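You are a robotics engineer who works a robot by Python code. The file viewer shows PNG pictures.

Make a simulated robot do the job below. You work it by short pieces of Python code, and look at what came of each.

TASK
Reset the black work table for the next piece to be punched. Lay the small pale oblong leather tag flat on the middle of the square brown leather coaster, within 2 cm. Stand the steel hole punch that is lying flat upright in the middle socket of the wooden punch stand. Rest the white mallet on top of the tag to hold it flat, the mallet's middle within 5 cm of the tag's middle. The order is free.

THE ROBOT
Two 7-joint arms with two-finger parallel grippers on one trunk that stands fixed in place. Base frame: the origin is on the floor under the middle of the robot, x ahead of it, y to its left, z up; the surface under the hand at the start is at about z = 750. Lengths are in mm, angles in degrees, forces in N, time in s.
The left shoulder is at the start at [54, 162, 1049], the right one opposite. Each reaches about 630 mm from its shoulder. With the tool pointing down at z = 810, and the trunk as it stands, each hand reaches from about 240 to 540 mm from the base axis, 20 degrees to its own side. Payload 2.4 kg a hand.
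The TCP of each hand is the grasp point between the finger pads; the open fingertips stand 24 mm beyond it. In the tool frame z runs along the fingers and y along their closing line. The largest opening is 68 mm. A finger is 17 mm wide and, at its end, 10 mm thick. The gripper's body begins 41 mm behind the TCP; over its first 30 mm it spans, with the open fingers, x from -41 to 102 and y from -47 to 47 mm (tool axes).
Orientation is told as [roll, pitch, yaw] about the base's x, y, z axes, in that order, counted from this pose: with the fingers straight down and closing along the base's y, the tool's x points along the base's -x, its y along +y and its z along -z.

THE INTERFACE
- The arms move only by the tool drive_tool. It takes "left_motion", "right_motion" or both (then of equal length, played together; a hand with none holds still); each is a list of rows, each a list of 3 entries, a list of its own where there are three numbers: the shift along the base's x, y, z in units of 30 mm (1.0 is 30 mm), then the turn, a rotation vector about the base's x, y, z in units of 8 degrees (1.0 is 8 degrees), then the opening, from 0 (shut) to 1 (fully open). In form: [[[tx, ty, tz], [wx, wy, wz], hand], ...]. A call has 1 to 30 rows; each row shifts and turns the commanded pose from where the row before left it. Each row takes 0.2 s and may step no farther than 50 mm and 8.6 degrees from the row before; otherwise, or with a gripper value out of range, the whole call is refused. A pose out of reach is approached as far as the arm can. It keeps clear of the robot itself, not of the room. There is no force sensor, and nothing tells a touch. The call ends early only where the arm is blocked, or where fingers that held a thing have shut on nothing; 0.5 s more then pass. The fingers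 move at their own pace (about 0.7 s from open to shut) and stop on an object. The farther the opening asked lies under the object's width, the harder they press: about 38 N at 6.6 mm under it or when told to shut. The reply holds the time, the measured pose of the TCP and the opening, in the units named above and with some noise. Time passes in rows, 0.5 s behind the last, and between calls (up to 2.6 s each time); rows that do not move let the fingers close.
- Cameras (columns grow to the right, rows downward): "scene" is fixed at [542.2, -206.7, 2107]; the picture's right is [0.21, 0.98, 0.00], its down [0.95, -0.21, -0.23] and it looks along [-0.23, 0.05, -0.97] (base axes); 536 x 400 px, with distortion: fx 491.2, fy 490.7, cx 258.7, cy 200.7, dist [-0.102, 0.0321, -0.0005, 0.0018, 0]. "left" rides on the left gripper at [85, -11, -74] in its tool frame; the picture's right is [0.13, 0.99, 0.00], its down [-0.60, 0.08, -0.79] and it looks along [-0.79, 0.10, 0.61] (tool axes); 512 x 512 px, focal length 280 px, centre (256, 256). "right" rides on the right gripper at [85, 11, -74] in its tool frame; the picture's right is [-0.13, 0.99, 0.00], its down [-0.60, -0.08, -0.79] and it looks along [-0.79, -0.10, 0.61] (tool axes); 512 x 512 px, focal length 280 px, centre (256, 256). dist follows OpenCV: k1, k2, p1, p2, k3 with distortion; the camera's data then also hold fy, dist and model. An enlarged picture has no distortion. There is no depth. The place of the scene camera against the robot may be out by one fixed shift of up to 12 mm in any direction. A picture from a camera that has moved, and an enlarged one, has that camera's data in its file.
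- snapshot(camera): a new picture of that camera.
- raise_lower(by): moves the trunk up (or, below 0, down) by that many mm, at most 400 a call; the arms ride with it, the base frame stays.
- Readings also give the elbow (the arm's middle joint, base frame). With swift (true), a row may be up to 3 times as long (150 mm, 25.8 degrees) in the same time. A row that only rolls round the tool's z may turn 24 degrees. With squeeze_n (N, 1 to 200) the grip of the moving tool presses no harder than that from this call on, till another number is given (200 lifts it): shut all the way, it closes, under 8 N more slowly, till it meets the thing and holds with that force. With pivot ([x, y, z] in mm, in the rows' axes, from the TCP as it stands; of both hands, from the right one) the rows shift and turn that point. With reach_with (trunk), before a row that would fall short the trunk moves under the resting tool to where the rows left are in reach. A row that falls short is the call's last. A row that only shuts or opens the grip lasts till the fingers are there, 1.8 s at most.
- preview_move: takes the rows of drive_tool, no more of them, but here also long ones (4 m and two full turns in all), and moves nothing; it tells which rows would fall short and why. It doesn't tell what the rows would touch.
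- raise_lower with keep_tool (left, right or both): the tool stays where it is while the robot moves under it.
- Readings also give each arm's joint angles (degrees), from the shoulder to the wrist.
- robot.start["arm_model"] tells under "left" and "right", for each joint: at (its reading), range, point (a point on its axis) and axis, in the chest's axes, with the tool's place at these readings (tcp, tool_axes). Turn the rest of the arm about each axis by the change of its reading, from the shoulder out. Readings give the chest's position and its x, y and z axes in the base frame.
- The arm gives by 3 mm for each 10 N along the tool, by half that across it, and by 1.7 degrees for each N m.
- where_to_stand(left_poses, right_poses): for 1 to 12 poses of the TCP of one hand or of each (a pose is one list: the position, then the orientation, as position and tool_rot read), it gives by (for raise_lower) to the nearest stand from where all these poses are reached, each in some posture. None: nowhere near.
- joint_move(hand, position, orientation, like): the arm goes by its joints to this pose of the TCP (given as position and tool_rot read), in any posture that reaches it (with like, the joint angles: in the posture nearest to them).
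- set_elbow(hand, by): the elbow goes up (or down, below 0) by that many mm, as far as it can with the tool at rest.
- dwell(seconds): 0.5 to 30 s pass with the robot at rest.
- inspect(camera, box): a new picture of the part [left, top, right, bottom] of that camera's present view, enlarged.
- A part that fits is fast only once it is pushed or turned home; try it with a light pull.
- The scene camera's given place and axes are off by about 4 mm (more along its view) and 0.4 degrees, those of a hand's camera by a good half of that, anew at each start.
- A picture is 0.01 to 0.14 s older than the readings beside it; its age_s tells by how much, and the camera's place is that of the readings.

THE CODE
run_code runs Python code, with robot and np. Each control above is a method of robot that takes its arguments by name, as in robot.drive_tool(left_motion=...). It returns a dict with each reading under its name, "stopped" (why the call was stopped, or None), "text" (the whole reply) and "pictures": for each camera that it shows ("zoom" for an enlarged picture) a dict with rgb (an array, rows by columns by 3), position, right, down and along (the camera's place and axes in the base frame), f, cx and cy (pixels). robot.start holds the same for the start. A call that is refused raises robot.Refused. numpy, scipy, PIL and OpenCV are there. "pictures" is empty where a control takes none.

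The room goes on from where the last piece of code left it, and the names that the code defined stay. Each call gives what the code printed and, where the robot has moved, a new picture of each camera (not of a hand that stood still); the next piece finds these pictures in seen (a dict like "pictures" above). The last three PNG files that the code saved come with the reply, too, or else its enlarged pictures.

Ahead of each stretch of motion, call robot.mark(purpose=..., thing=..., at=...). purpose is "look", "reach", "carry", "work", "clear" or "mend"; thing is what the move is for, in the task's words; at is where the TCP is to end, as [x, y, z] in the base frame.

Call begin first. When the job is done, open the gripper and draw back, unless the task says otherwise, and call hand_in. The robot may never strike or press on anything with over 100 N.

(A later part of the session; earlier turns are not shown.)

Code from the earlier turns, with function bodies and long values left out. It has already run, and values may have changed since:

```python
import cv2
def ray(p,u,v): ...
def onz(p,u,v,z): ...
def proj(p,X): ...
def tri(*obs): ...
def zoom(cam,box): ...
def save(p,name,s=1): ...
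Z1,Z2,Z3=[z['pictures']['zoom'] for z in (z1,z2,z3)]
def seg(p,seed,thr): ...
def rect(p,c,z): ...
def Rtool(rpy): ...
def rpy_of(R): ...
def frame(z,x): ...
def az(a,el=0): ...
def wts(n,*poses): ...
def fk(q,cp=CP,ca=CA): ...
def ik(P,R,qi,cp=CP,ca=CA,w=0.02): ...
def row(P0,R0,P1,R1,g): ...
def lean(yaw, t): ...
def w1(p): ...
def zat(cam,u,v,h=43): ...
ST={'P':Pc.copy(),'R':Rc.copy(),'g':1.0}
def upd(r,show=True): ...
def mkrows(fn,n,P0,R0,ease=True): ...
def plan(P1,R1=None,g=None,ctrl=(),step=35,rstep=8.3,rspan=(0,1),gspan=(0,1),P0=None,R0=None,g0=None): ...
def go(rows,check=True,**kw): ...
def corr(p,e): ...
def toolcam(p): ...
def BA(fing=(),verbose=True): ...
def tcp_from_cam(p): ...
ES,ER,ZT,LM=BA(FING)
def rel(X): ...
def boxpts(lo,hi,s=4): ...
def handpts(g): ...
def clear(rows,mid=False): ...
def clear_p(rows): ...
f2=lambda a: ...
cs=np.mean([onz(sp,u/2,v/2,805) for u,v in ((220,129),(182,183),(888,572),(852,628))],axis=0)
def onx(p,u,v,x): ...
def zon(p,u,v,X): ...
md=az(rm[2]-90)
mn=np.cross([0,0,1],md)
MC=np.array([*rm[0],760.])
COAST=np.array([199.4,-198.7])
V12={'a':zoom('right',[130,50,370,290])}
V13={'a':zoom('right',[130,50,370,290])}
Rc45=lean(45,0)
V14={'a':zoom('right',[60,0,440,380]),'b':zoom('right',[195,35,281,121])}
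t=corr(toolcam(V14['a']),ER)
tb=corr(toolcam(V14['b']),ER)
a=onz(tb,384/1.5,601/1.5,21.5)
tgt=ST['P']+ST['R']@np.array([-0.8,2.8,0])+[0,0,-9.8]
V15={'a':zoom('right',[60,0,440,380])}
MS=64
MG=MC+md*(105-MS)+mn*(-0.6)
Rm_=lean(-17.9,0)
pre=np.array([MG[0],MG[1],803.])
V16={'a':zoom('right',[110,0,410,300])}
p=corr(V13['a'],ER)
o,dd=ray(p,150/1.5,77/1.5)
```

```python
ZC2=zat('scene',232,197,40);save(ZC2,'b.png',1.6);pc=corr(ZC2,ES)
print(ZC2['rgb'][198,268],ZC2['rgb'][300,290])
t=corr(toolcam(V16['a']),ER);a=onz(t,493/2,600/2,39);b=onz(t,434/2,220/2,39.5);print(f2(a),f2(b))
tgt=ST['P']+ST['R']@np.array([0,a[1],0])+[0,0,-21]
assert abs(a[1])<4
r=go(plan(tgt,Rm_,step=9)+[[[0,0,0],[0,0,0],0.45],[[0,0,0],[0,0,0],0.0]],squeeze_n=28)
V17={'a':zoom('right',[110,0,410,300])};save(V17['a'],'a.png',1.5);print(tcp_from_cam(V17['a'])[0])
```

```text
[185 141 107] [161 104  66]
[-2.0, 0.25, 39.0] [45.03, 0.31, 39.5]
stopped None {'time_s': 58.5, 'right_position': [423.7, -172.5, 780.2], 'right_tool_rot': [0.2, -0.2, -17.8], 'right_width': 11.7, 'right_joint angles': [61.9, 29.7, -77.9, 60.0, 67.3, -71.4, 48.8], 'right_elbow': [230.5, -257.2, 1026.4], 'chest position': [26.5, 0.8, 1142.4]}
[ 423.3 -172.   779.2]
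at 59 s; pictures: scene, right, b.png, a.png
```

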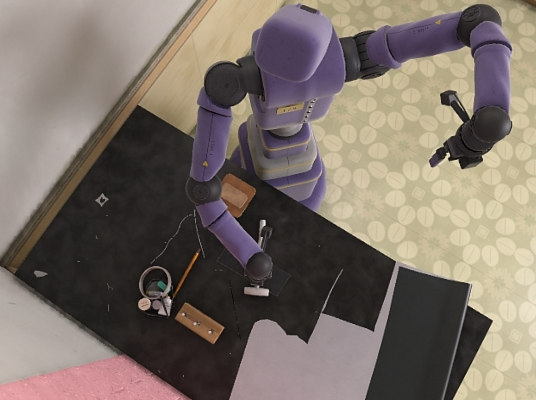

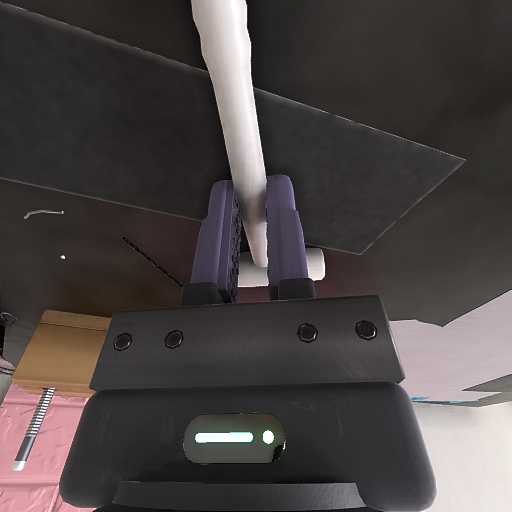

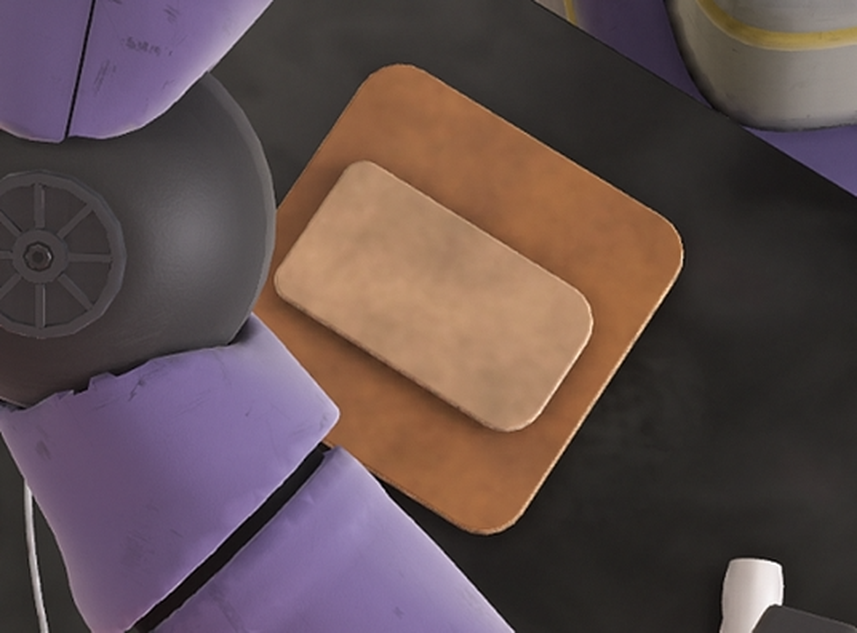

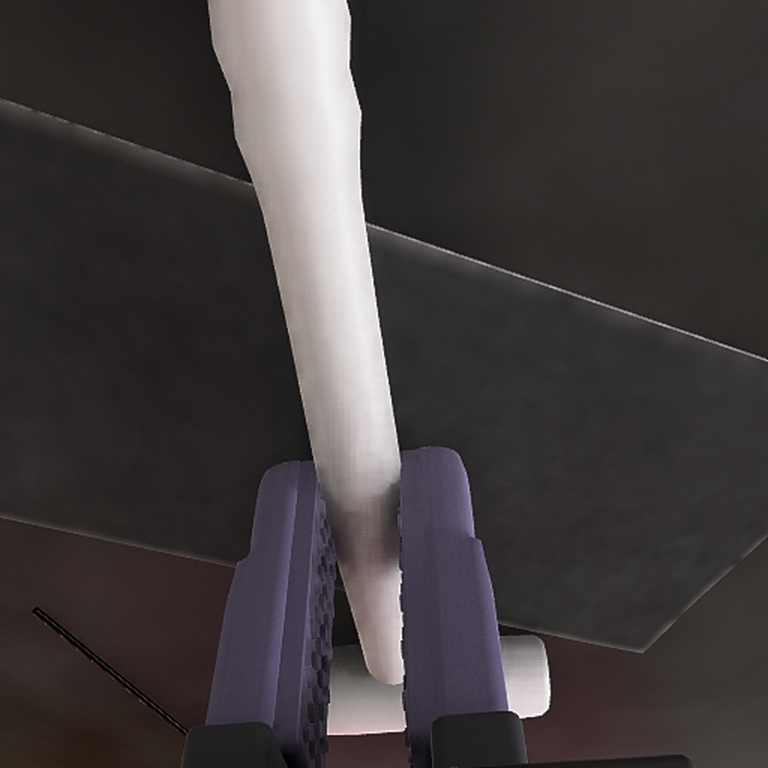

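```python
c=seg(ZC2,(268,185),lambda g:(cv2.GaussianBlur(g[...,2]/(g[...,0]+1),(0,0),1)>0.5)&(g[...,0]>130));rt=rect(pc,c,760);print(rt)
TC=np.mean([onz(pc,u/1.6,v/1.6,760) for u,v in ((360,160),(593,319),(511,432),(274,283))],axis=0);print(TC)
CC=np.mean([onz(pc,u/1.6,v/1.6,756) for u,v in ((399,64),(489,534))],axis=0);print(CC)
PL=np.r_[(TC+6*az(45))[:2],785.]
robot.mark(purpose='carry',thing='white mallet',at=PL.tolist())
r=go(plan(ST['P']+[-8,-1,32],ctrl=[ST['P']+[0,0,20]],step=11))
V18={'a':zoom('right',[110,0,410,300])};save(V18['a'],'a.png',1.5)
```

```text
((196.98768615722656, -195.73052978515625), (80.2209701538086, 44.23698043823242), 44.711673736572266)
[ 196.9 -196.5  760. ]
[ 196. -194.  756.]
stopped None {'time_s': 59.7, 'right_position': [414.2, -173.8, 809.2], 'right_tool_rot': [0.2, -0.2, -17.8], 'right_width': 11.7, 'right_joint angles': [65.2, 35.8, -79.6, 72.2, 69.2, -75.5, 54.7], 'right_elbow': [222.0, -282.6, 1041.1], 'chest position': [26.6, -0.8, 1141.5]}
at 60 s; pictures: scene, right, a.png
```

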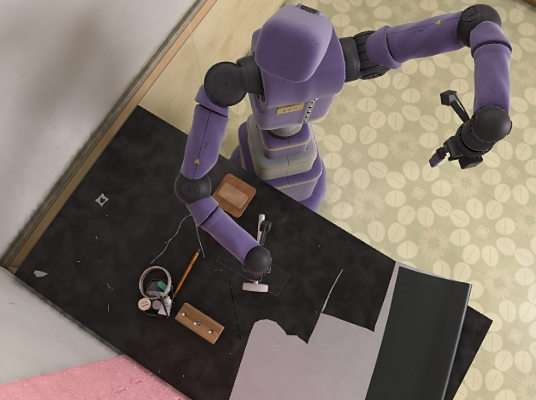

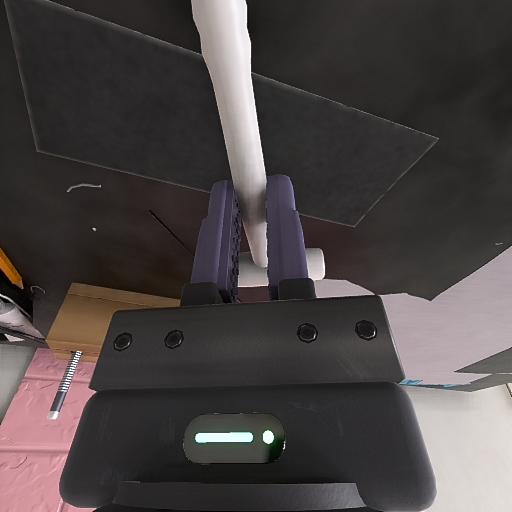

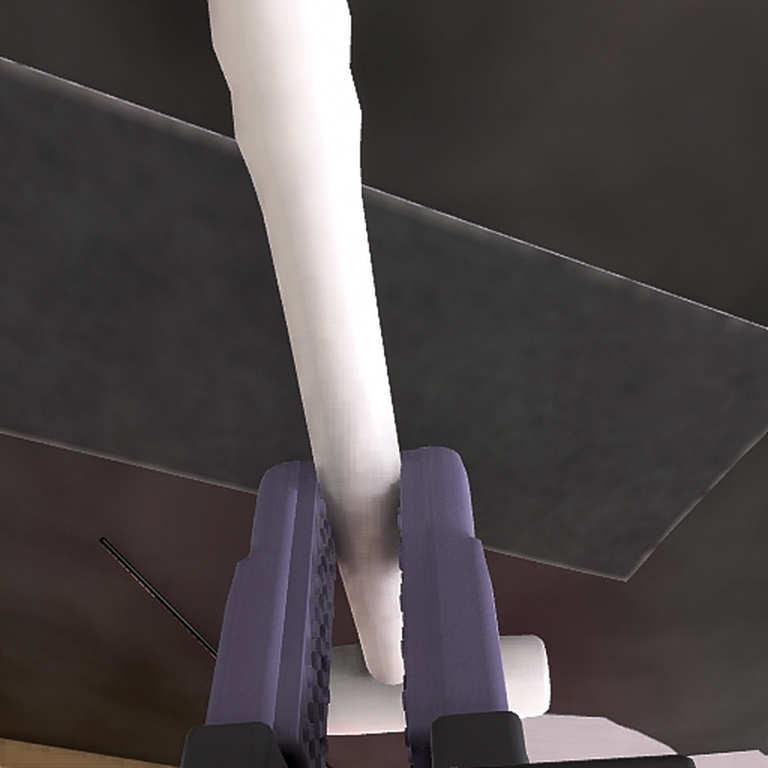

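```python
Rpl=lean(45,-0.8);hov=np.r_[PL[:2],795.]
r=go(plan(hov,Rpl,ctrl=[[300,-185,818],[hov[0]+10,hov[1],816]],rspan=(0,0.8),step=24,rstep=7))
V19={'a':zoom('right',[60,0,440,380]),'s':zat('scene',225,195,62)};save(V19['a'],'a.png',2);save(V19['s'],'b.png',1.6);print(hov,tcp_from_cam(V19['a'])[0])
```

```text
stopped None {'time_s': 63.3, 'right_position': [202.5, -193.0, 797.1], 'right_tool_rot': [0.0, 1.0, 44.8], 'right_width': 11.7, 'right_joint angles': [52.8, 68.3, -96.5, 130.7, 46.2, -69.0, 27.5], 'right_elbow': [124.0, -375.9, 1062.4], 'chest position': [24.8, -0.3, 1141.5]}
[ 201.2 -192.3  795. ] [ 203.9 -193.9  797.3]
at 63 s; pictures: scene, right, a.png, b.png
```

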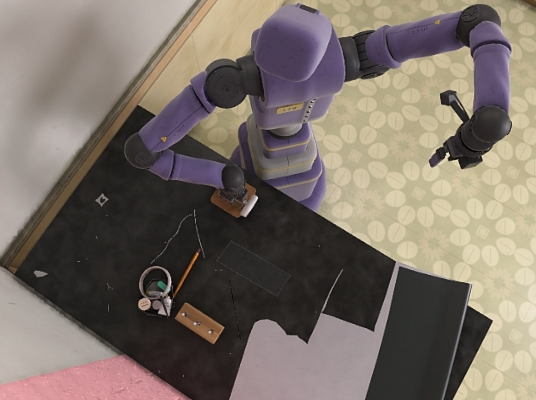

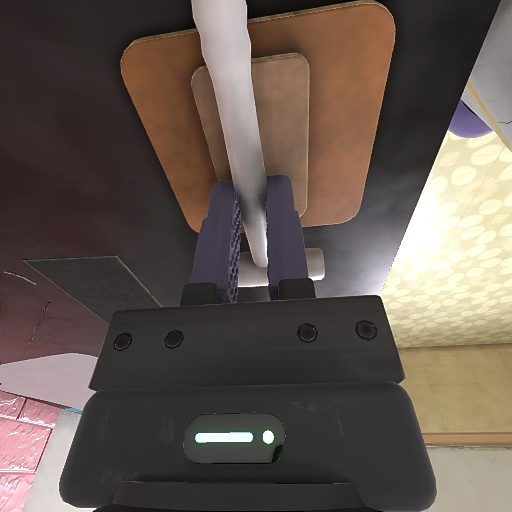

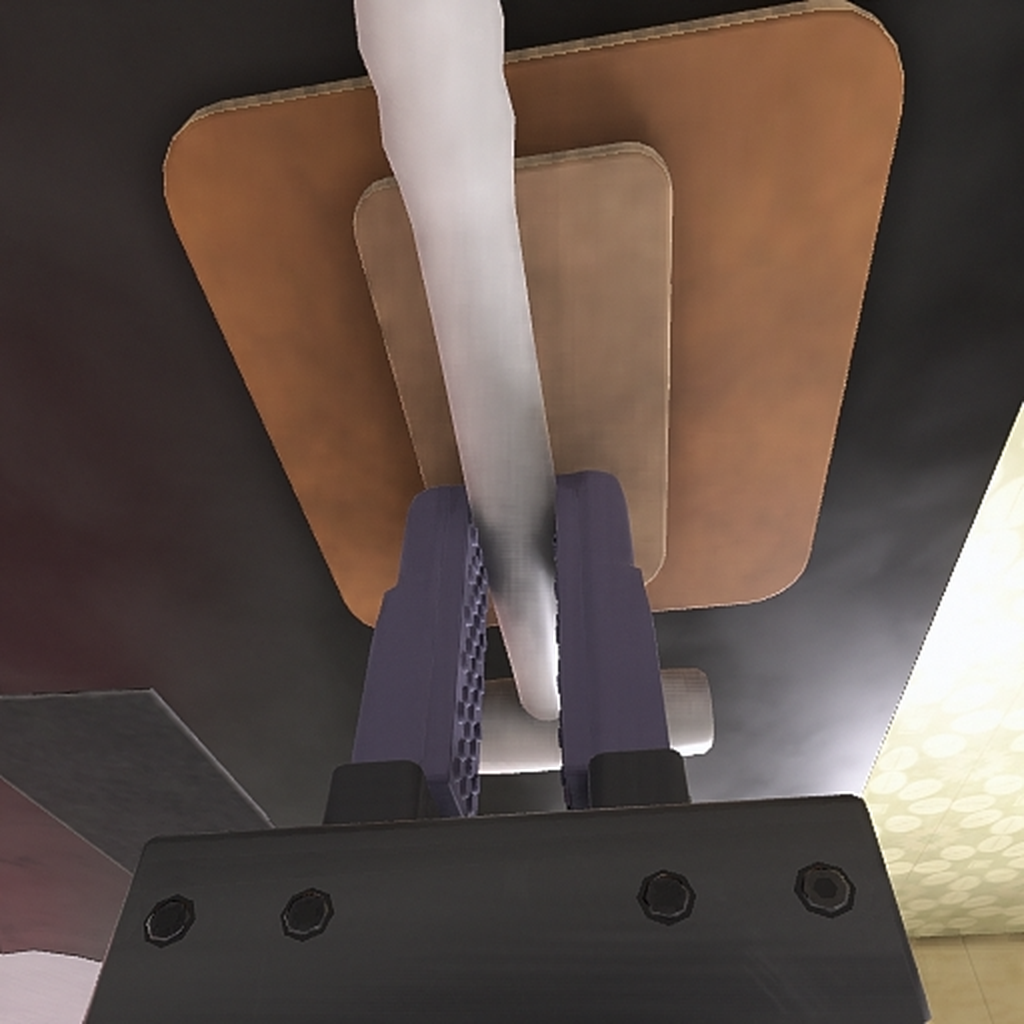

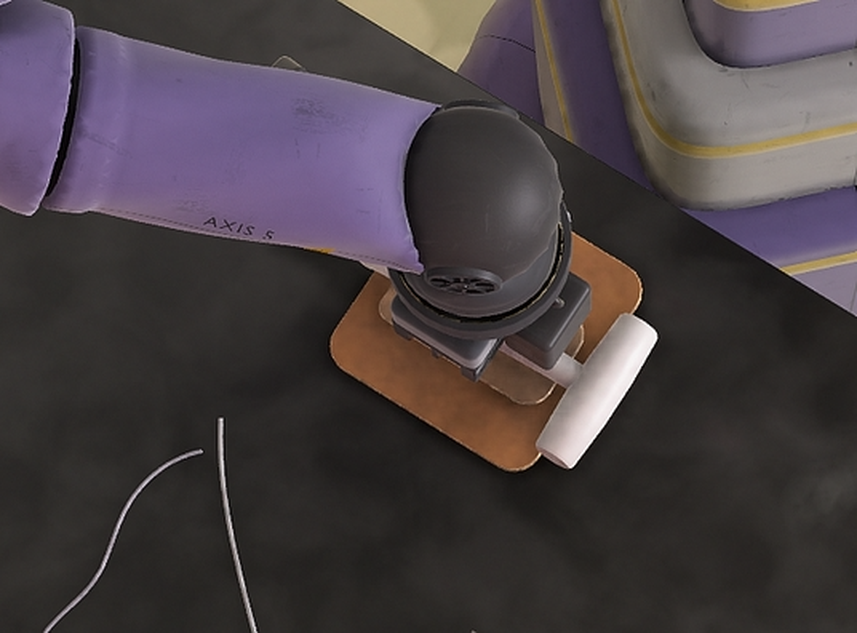

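```python
p=corr(V19['a'],ER);Pn,Rn=tcp_from_cam(V19['a'])
l=onz(p,391/2,365/2,760);rr=onz(p,670/2,365/2,760);n_=onz(p,560/2,161/2,760)
ey=((l+rr)/2-Pn)@az(135);ex=(n_-Pn)@az(45)+40
print('w',(rr-l)@az(135),'ey',ey,'ex',ex,'coaster w',(onz(p,858/2,330/2,756)-onz(p,240/2,375/2,756))@az(135))
assert abs(ey)<8
tgt=ST['P']+ey*az(135)+[0,0,-12]
r=go(plan(tgt,ctrl=[tgt+[0,0,5]],step=4))
V20={'a':zoom('right',[60,0,440,380])};save(V20['a'],'a.png',2);print(tgt,tcp_from_cam(V20['a'])[0])
```

```text
w 43.27683995683815 ey 4.081004928671003 ex -6.106916970327035 coaster w 98.76586862211569
stopped None {'time_s': 64.7, 'right_position': [198.6, -189.4, 786.3], 'right_tool_rot': [0.0, 0.9, 44.8], 'right_width': 11.7, 'right_joint angles': [51.0, 66.7, -97.3, 129.2, 43.8, -67.9, 28.7], 'right_elbow': [126.2, -366.5, 1054.8], 'chest position': [24.7, -0.3, 1141.5]}
[ 199.6 -190.1  785.1] [ 198.8 -189.3  787.1]
at 65 s; pictures: scene, right, a.png
```

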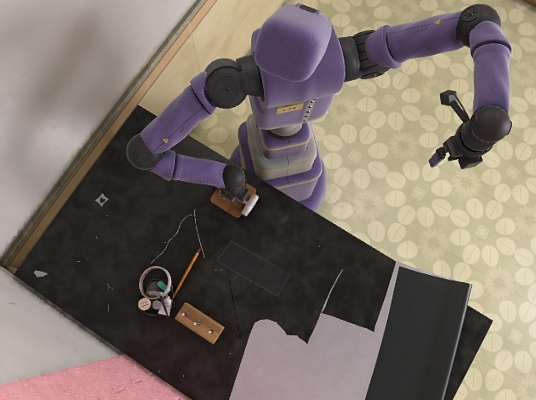

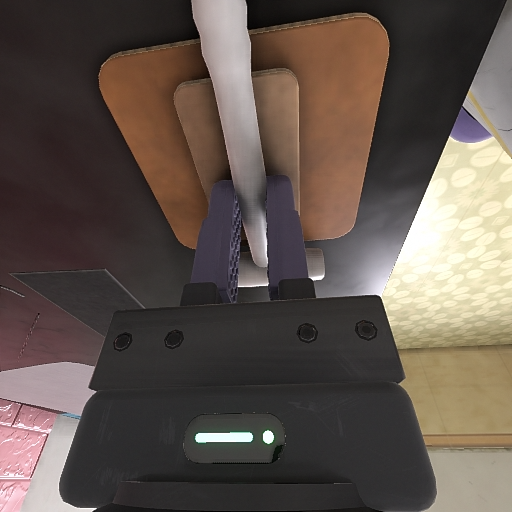

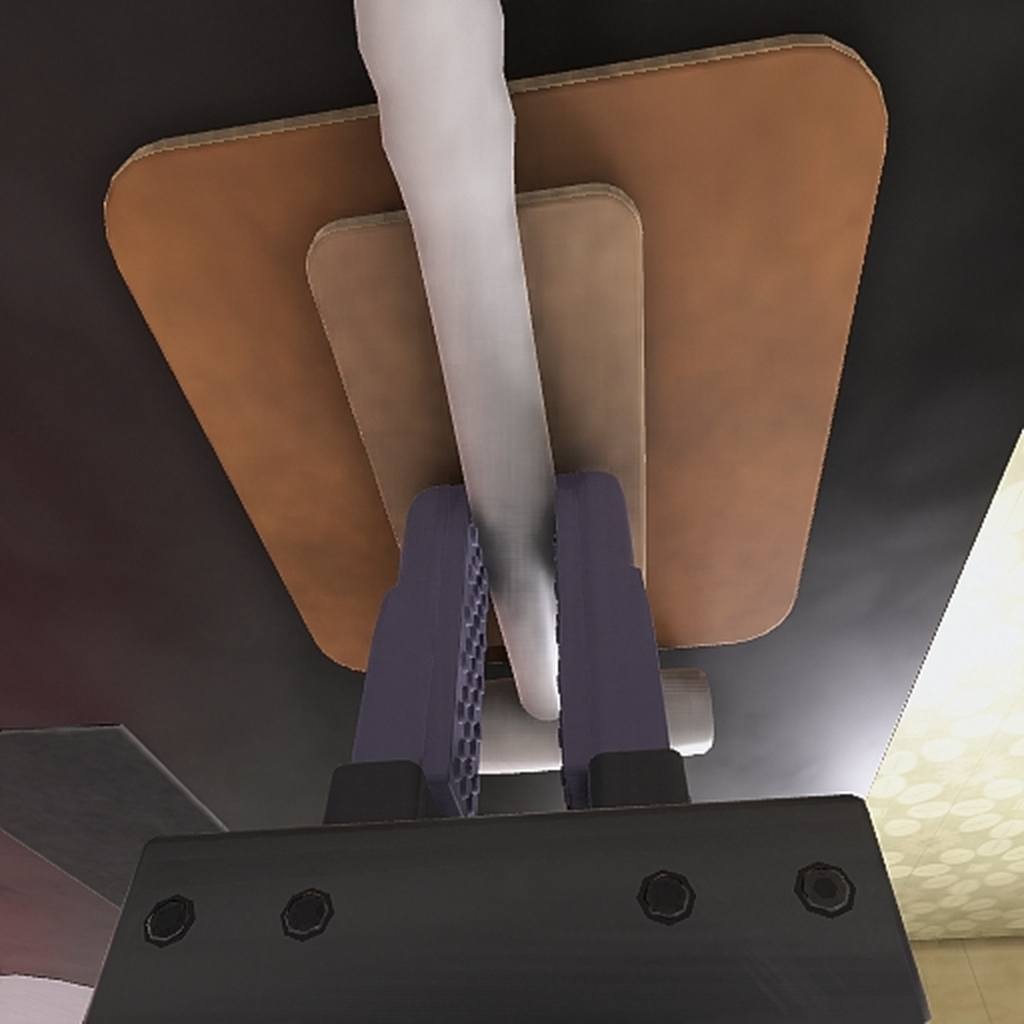

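```python
def depth(p,a,b,W):
    t=corr(toolcam(p),ER);zs=np.array([20,40.]);w=[onz(t,*b,z)[1]-onz(t,*a,z)[1] for z in zs]
    return 20+20*(W-w[0])/(w[1]-w[0])
def edges(p,v):
    g=p['rgb'].astype(float);m=(g[v,:,0]-g[v,:,2]>30)&(g[v,:,0]>75);i=np.where(m)[0];return (i[0]-.5,v),(i[-1]+.5,v)
for n,p in (('V14',V14['a']),('V15 touch',V15['a']),('V19',V19['a']),('V20',V20['a'])):
    print(n,np.round([depth(p,*edges(p,v),100) for v in range(160,250,15)],1),tcp_from_cam(p)[0][2])
```

```text
V14 [34.1 33.8 33.8 34.1 33.8 33.8] 788.2918980102879
V15 touch [25.5 25.5 25.5 25.3 25.3 25.6] 779.4955497676914
V19 [43.3 43.6 43.6 15.1 13.6 11.9] 797.277847379446
V20 [32.9 32.8 32.8 32.8  6.7  5.3] 787.1165819940509
at 65 s; pictures: none, as the robot has not moved
```

```python
END=np.array([290,-330,905.])
robot.mark(purpose='clear',thing='white mallet',at=END.tolist())
r=go([[[0,0,0],[0,0,0],0.44]],check=False)
V21={'a':zoom('right',[60,0,440,380]),'s':zat('scene',235,200,35)};save(V21['a'],'a.png',2);save(V21['s'],'b.png',1.6)
print(np.round([depth(V21['a'],*edges(V21['a'],v),100) for v in range(160,210,15)],1))
```

```text
stopped None {'time_s': 65.4, 'right_position': [198.6, -189.1, 785.8], 'right_tool_rot': [0.1, 1.0, 44.8], 'right_width': 29.9, 'right_joint angles': [51.0, 66.6, -97.3, 129.0, 43.8, -67.9, 28.7], 'right_elbow': [123.0, -371.4, 1054.0], 'chest position': [24.7, -0.3, 1141.5]}
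[32.2 32.2 32.1 32.1]
at 66 s; pictures: scene, right, a.png, b.png
```

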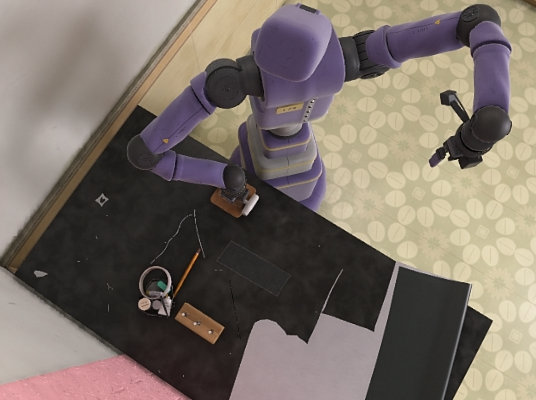

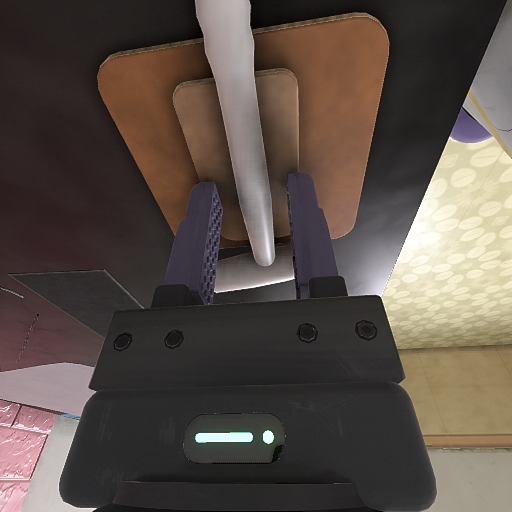

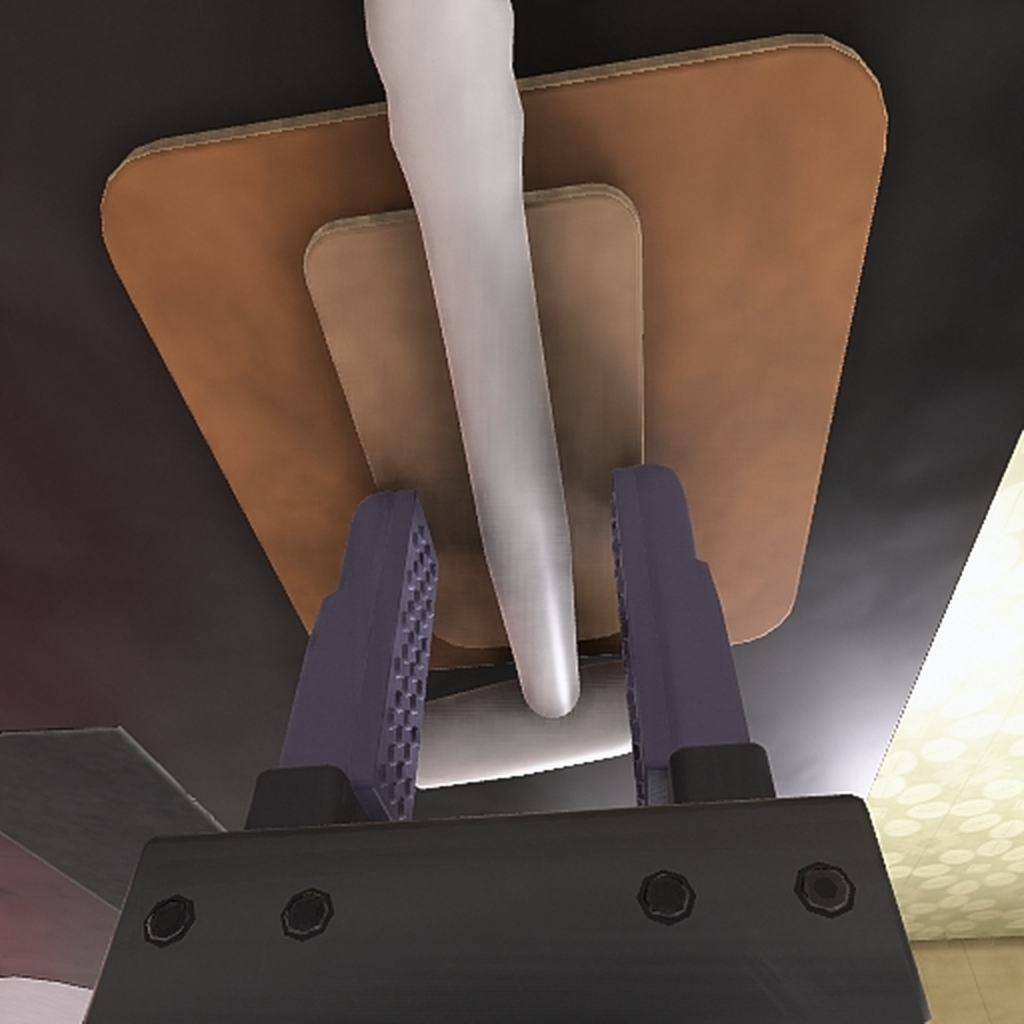

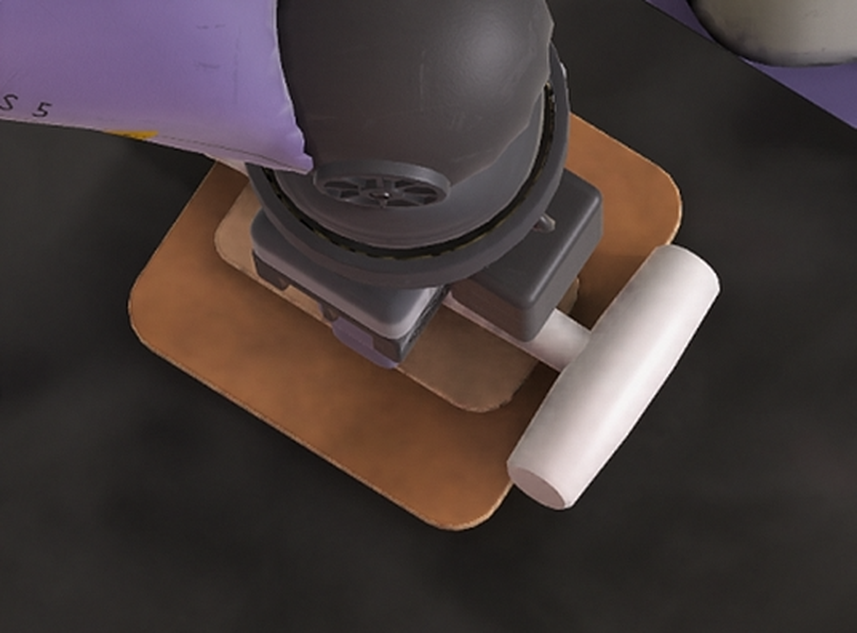

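```python
END=np.array([270,-345,870.])
robot.mark(purpose='clear',thing='white mallet',at=END.tolist())
r=go(plan(END,lean(45,0),1.0,ctrl=[ST['P']+[0,0,45],ST['P']+[8,-12,62]],gspan=(0.3,1),step=28))
print(np.round(ST['P']))
E1=zat('scene',218,190,52);E2=zat('scene',199,324,30);E3=zoom('scene',[130,170,350,360])
save(E1,'a.png',2);save(E2,'b.png',1.2);save(np.hstack([E3['rgb'],Z1['rgb']]),'c.png',1.4)
```

```text
stopped None {'time_s': 69.2, 'right_position': [270.5, -345.9, 870.0], 'right_tool_rot': [-0.1, -0.4, 45.3], 'right_width': 65.6, 'right_joint angles': [63.7, 88.4, -83.4, 109.4, 80.6, -66.9, -22.5], 'right_elbow': [71.3, -403.1, 1123.7], 'chest position': [24.4, -0.2, 1141.0]}
[ 270. -346.  870.]
at 69 s; pictures: scene, right, a.png, b.png, c.png
```

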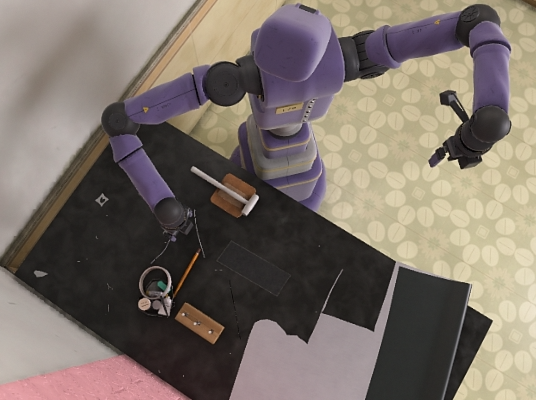

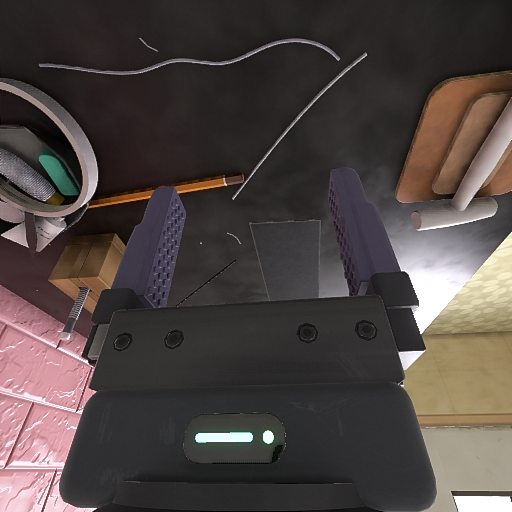

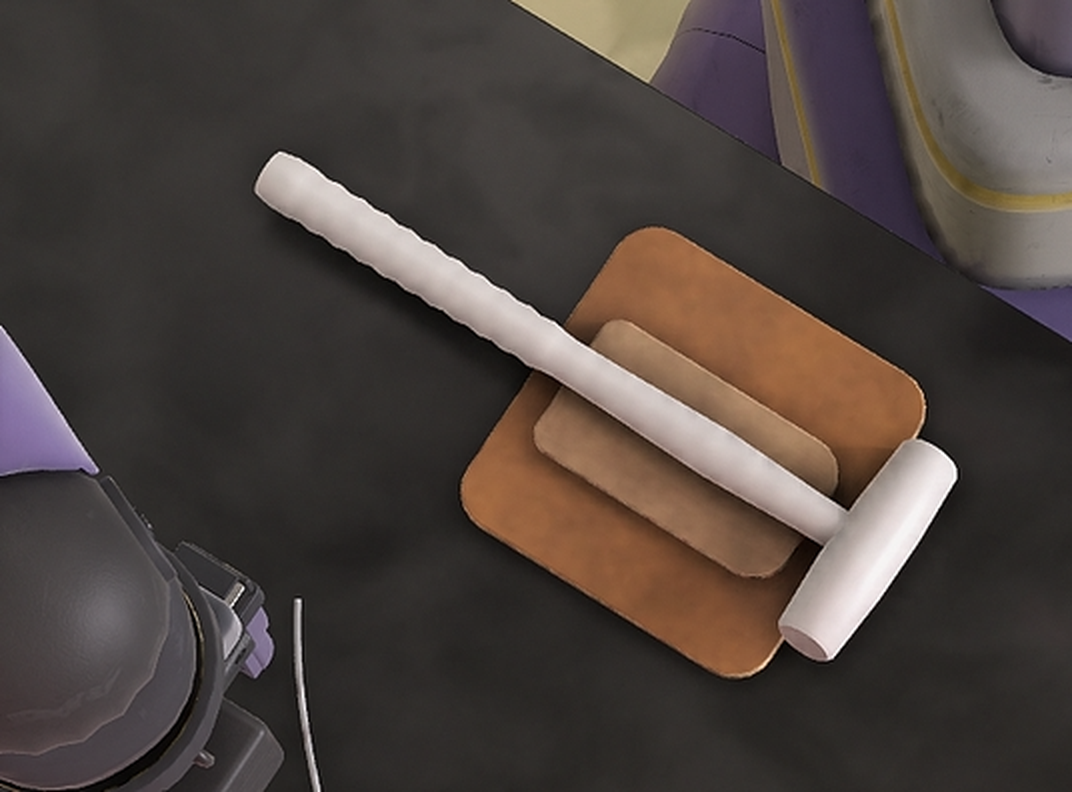

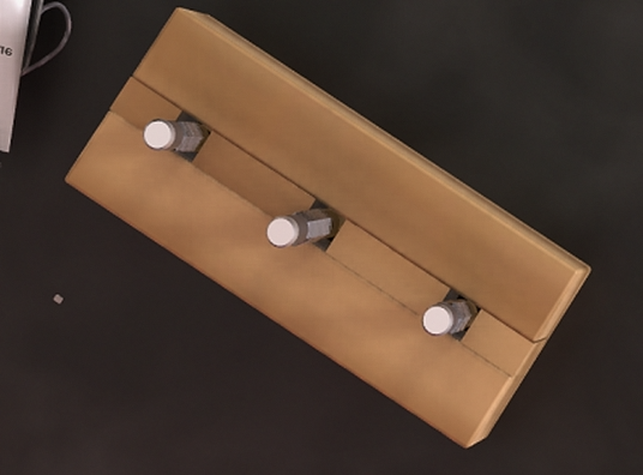

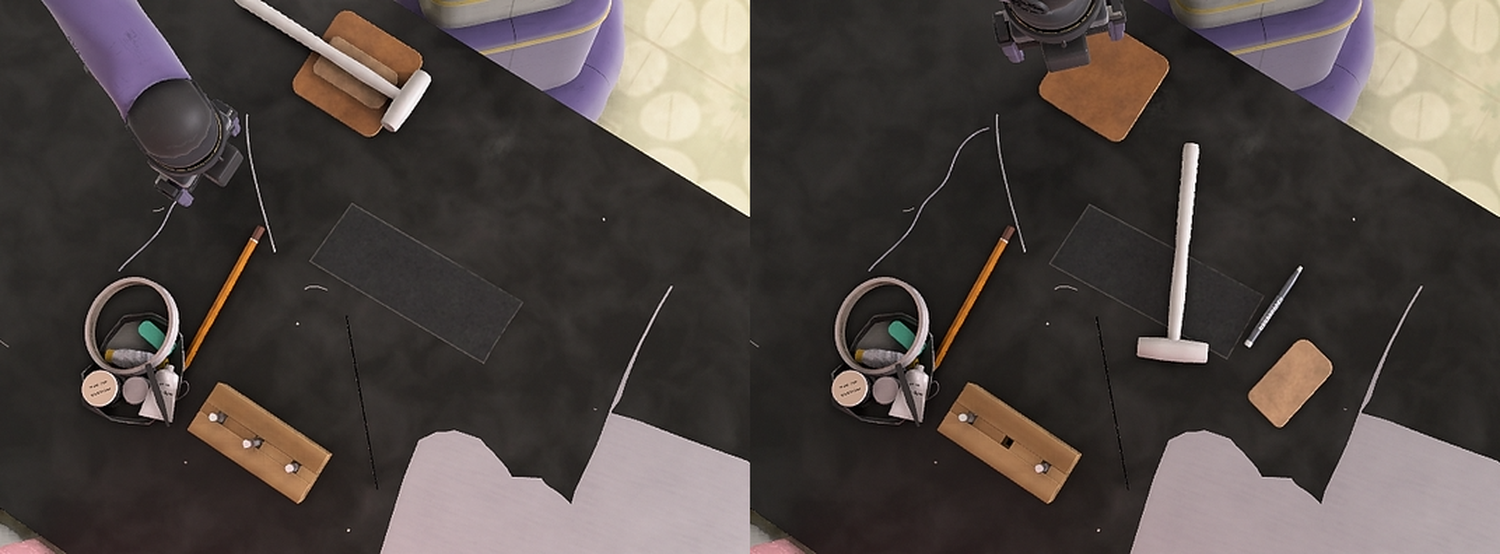

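```python
p=corr(E1,ES);M=lambda L,z:np.mean([onz(p,u/2,v/2,z) for u,v in L],axis=0)
cc=M(((657,226),(926,407),(734,678),(461,495)),755);tc_=M(((620,320),(837,472),(756,576),(534,432)),759);mc=M(((267,172),(903,566)),767)
print('tag-coaster',np.linalg.norm((tc_-cc)[:2]),'mallet-tag',np.linalg.norm((mc-tc_)[:2]),'coaster moved',np.linalg.norm(cc[:2]-COAST))
b=onz(corr(E2,ES),281/1.2,232/1.2,855);print('punch lean',np.degrees(np.arctan(np.linalg.norm((b-cs)[:2])/75)))
E4=zoom('right',[385,110,512,237]);save(E4,'a.png',1.8)
```

```text
tag-coaster 2.2020324390694204 mallet-tag 35.72915839114909 coaster moved 5.581048644019748
punch lean 2.739944428024126
at 69 s; pictures: a.png
```

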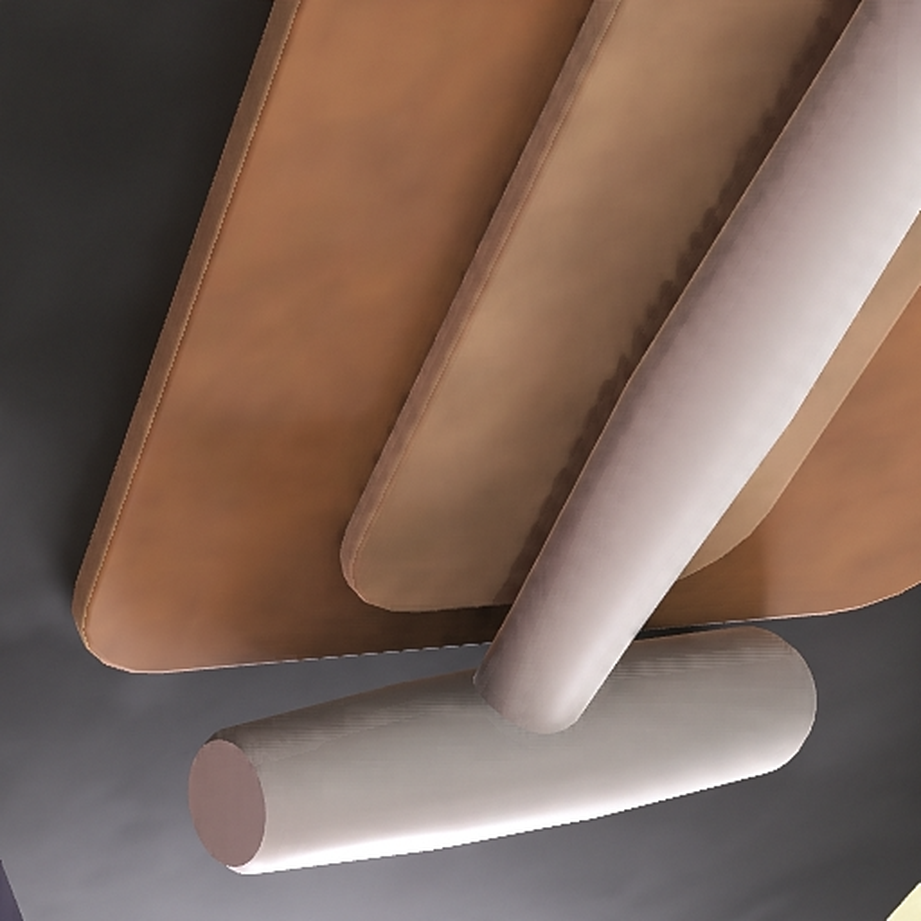

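Request:
hand_in()

```text
Handed in.
```

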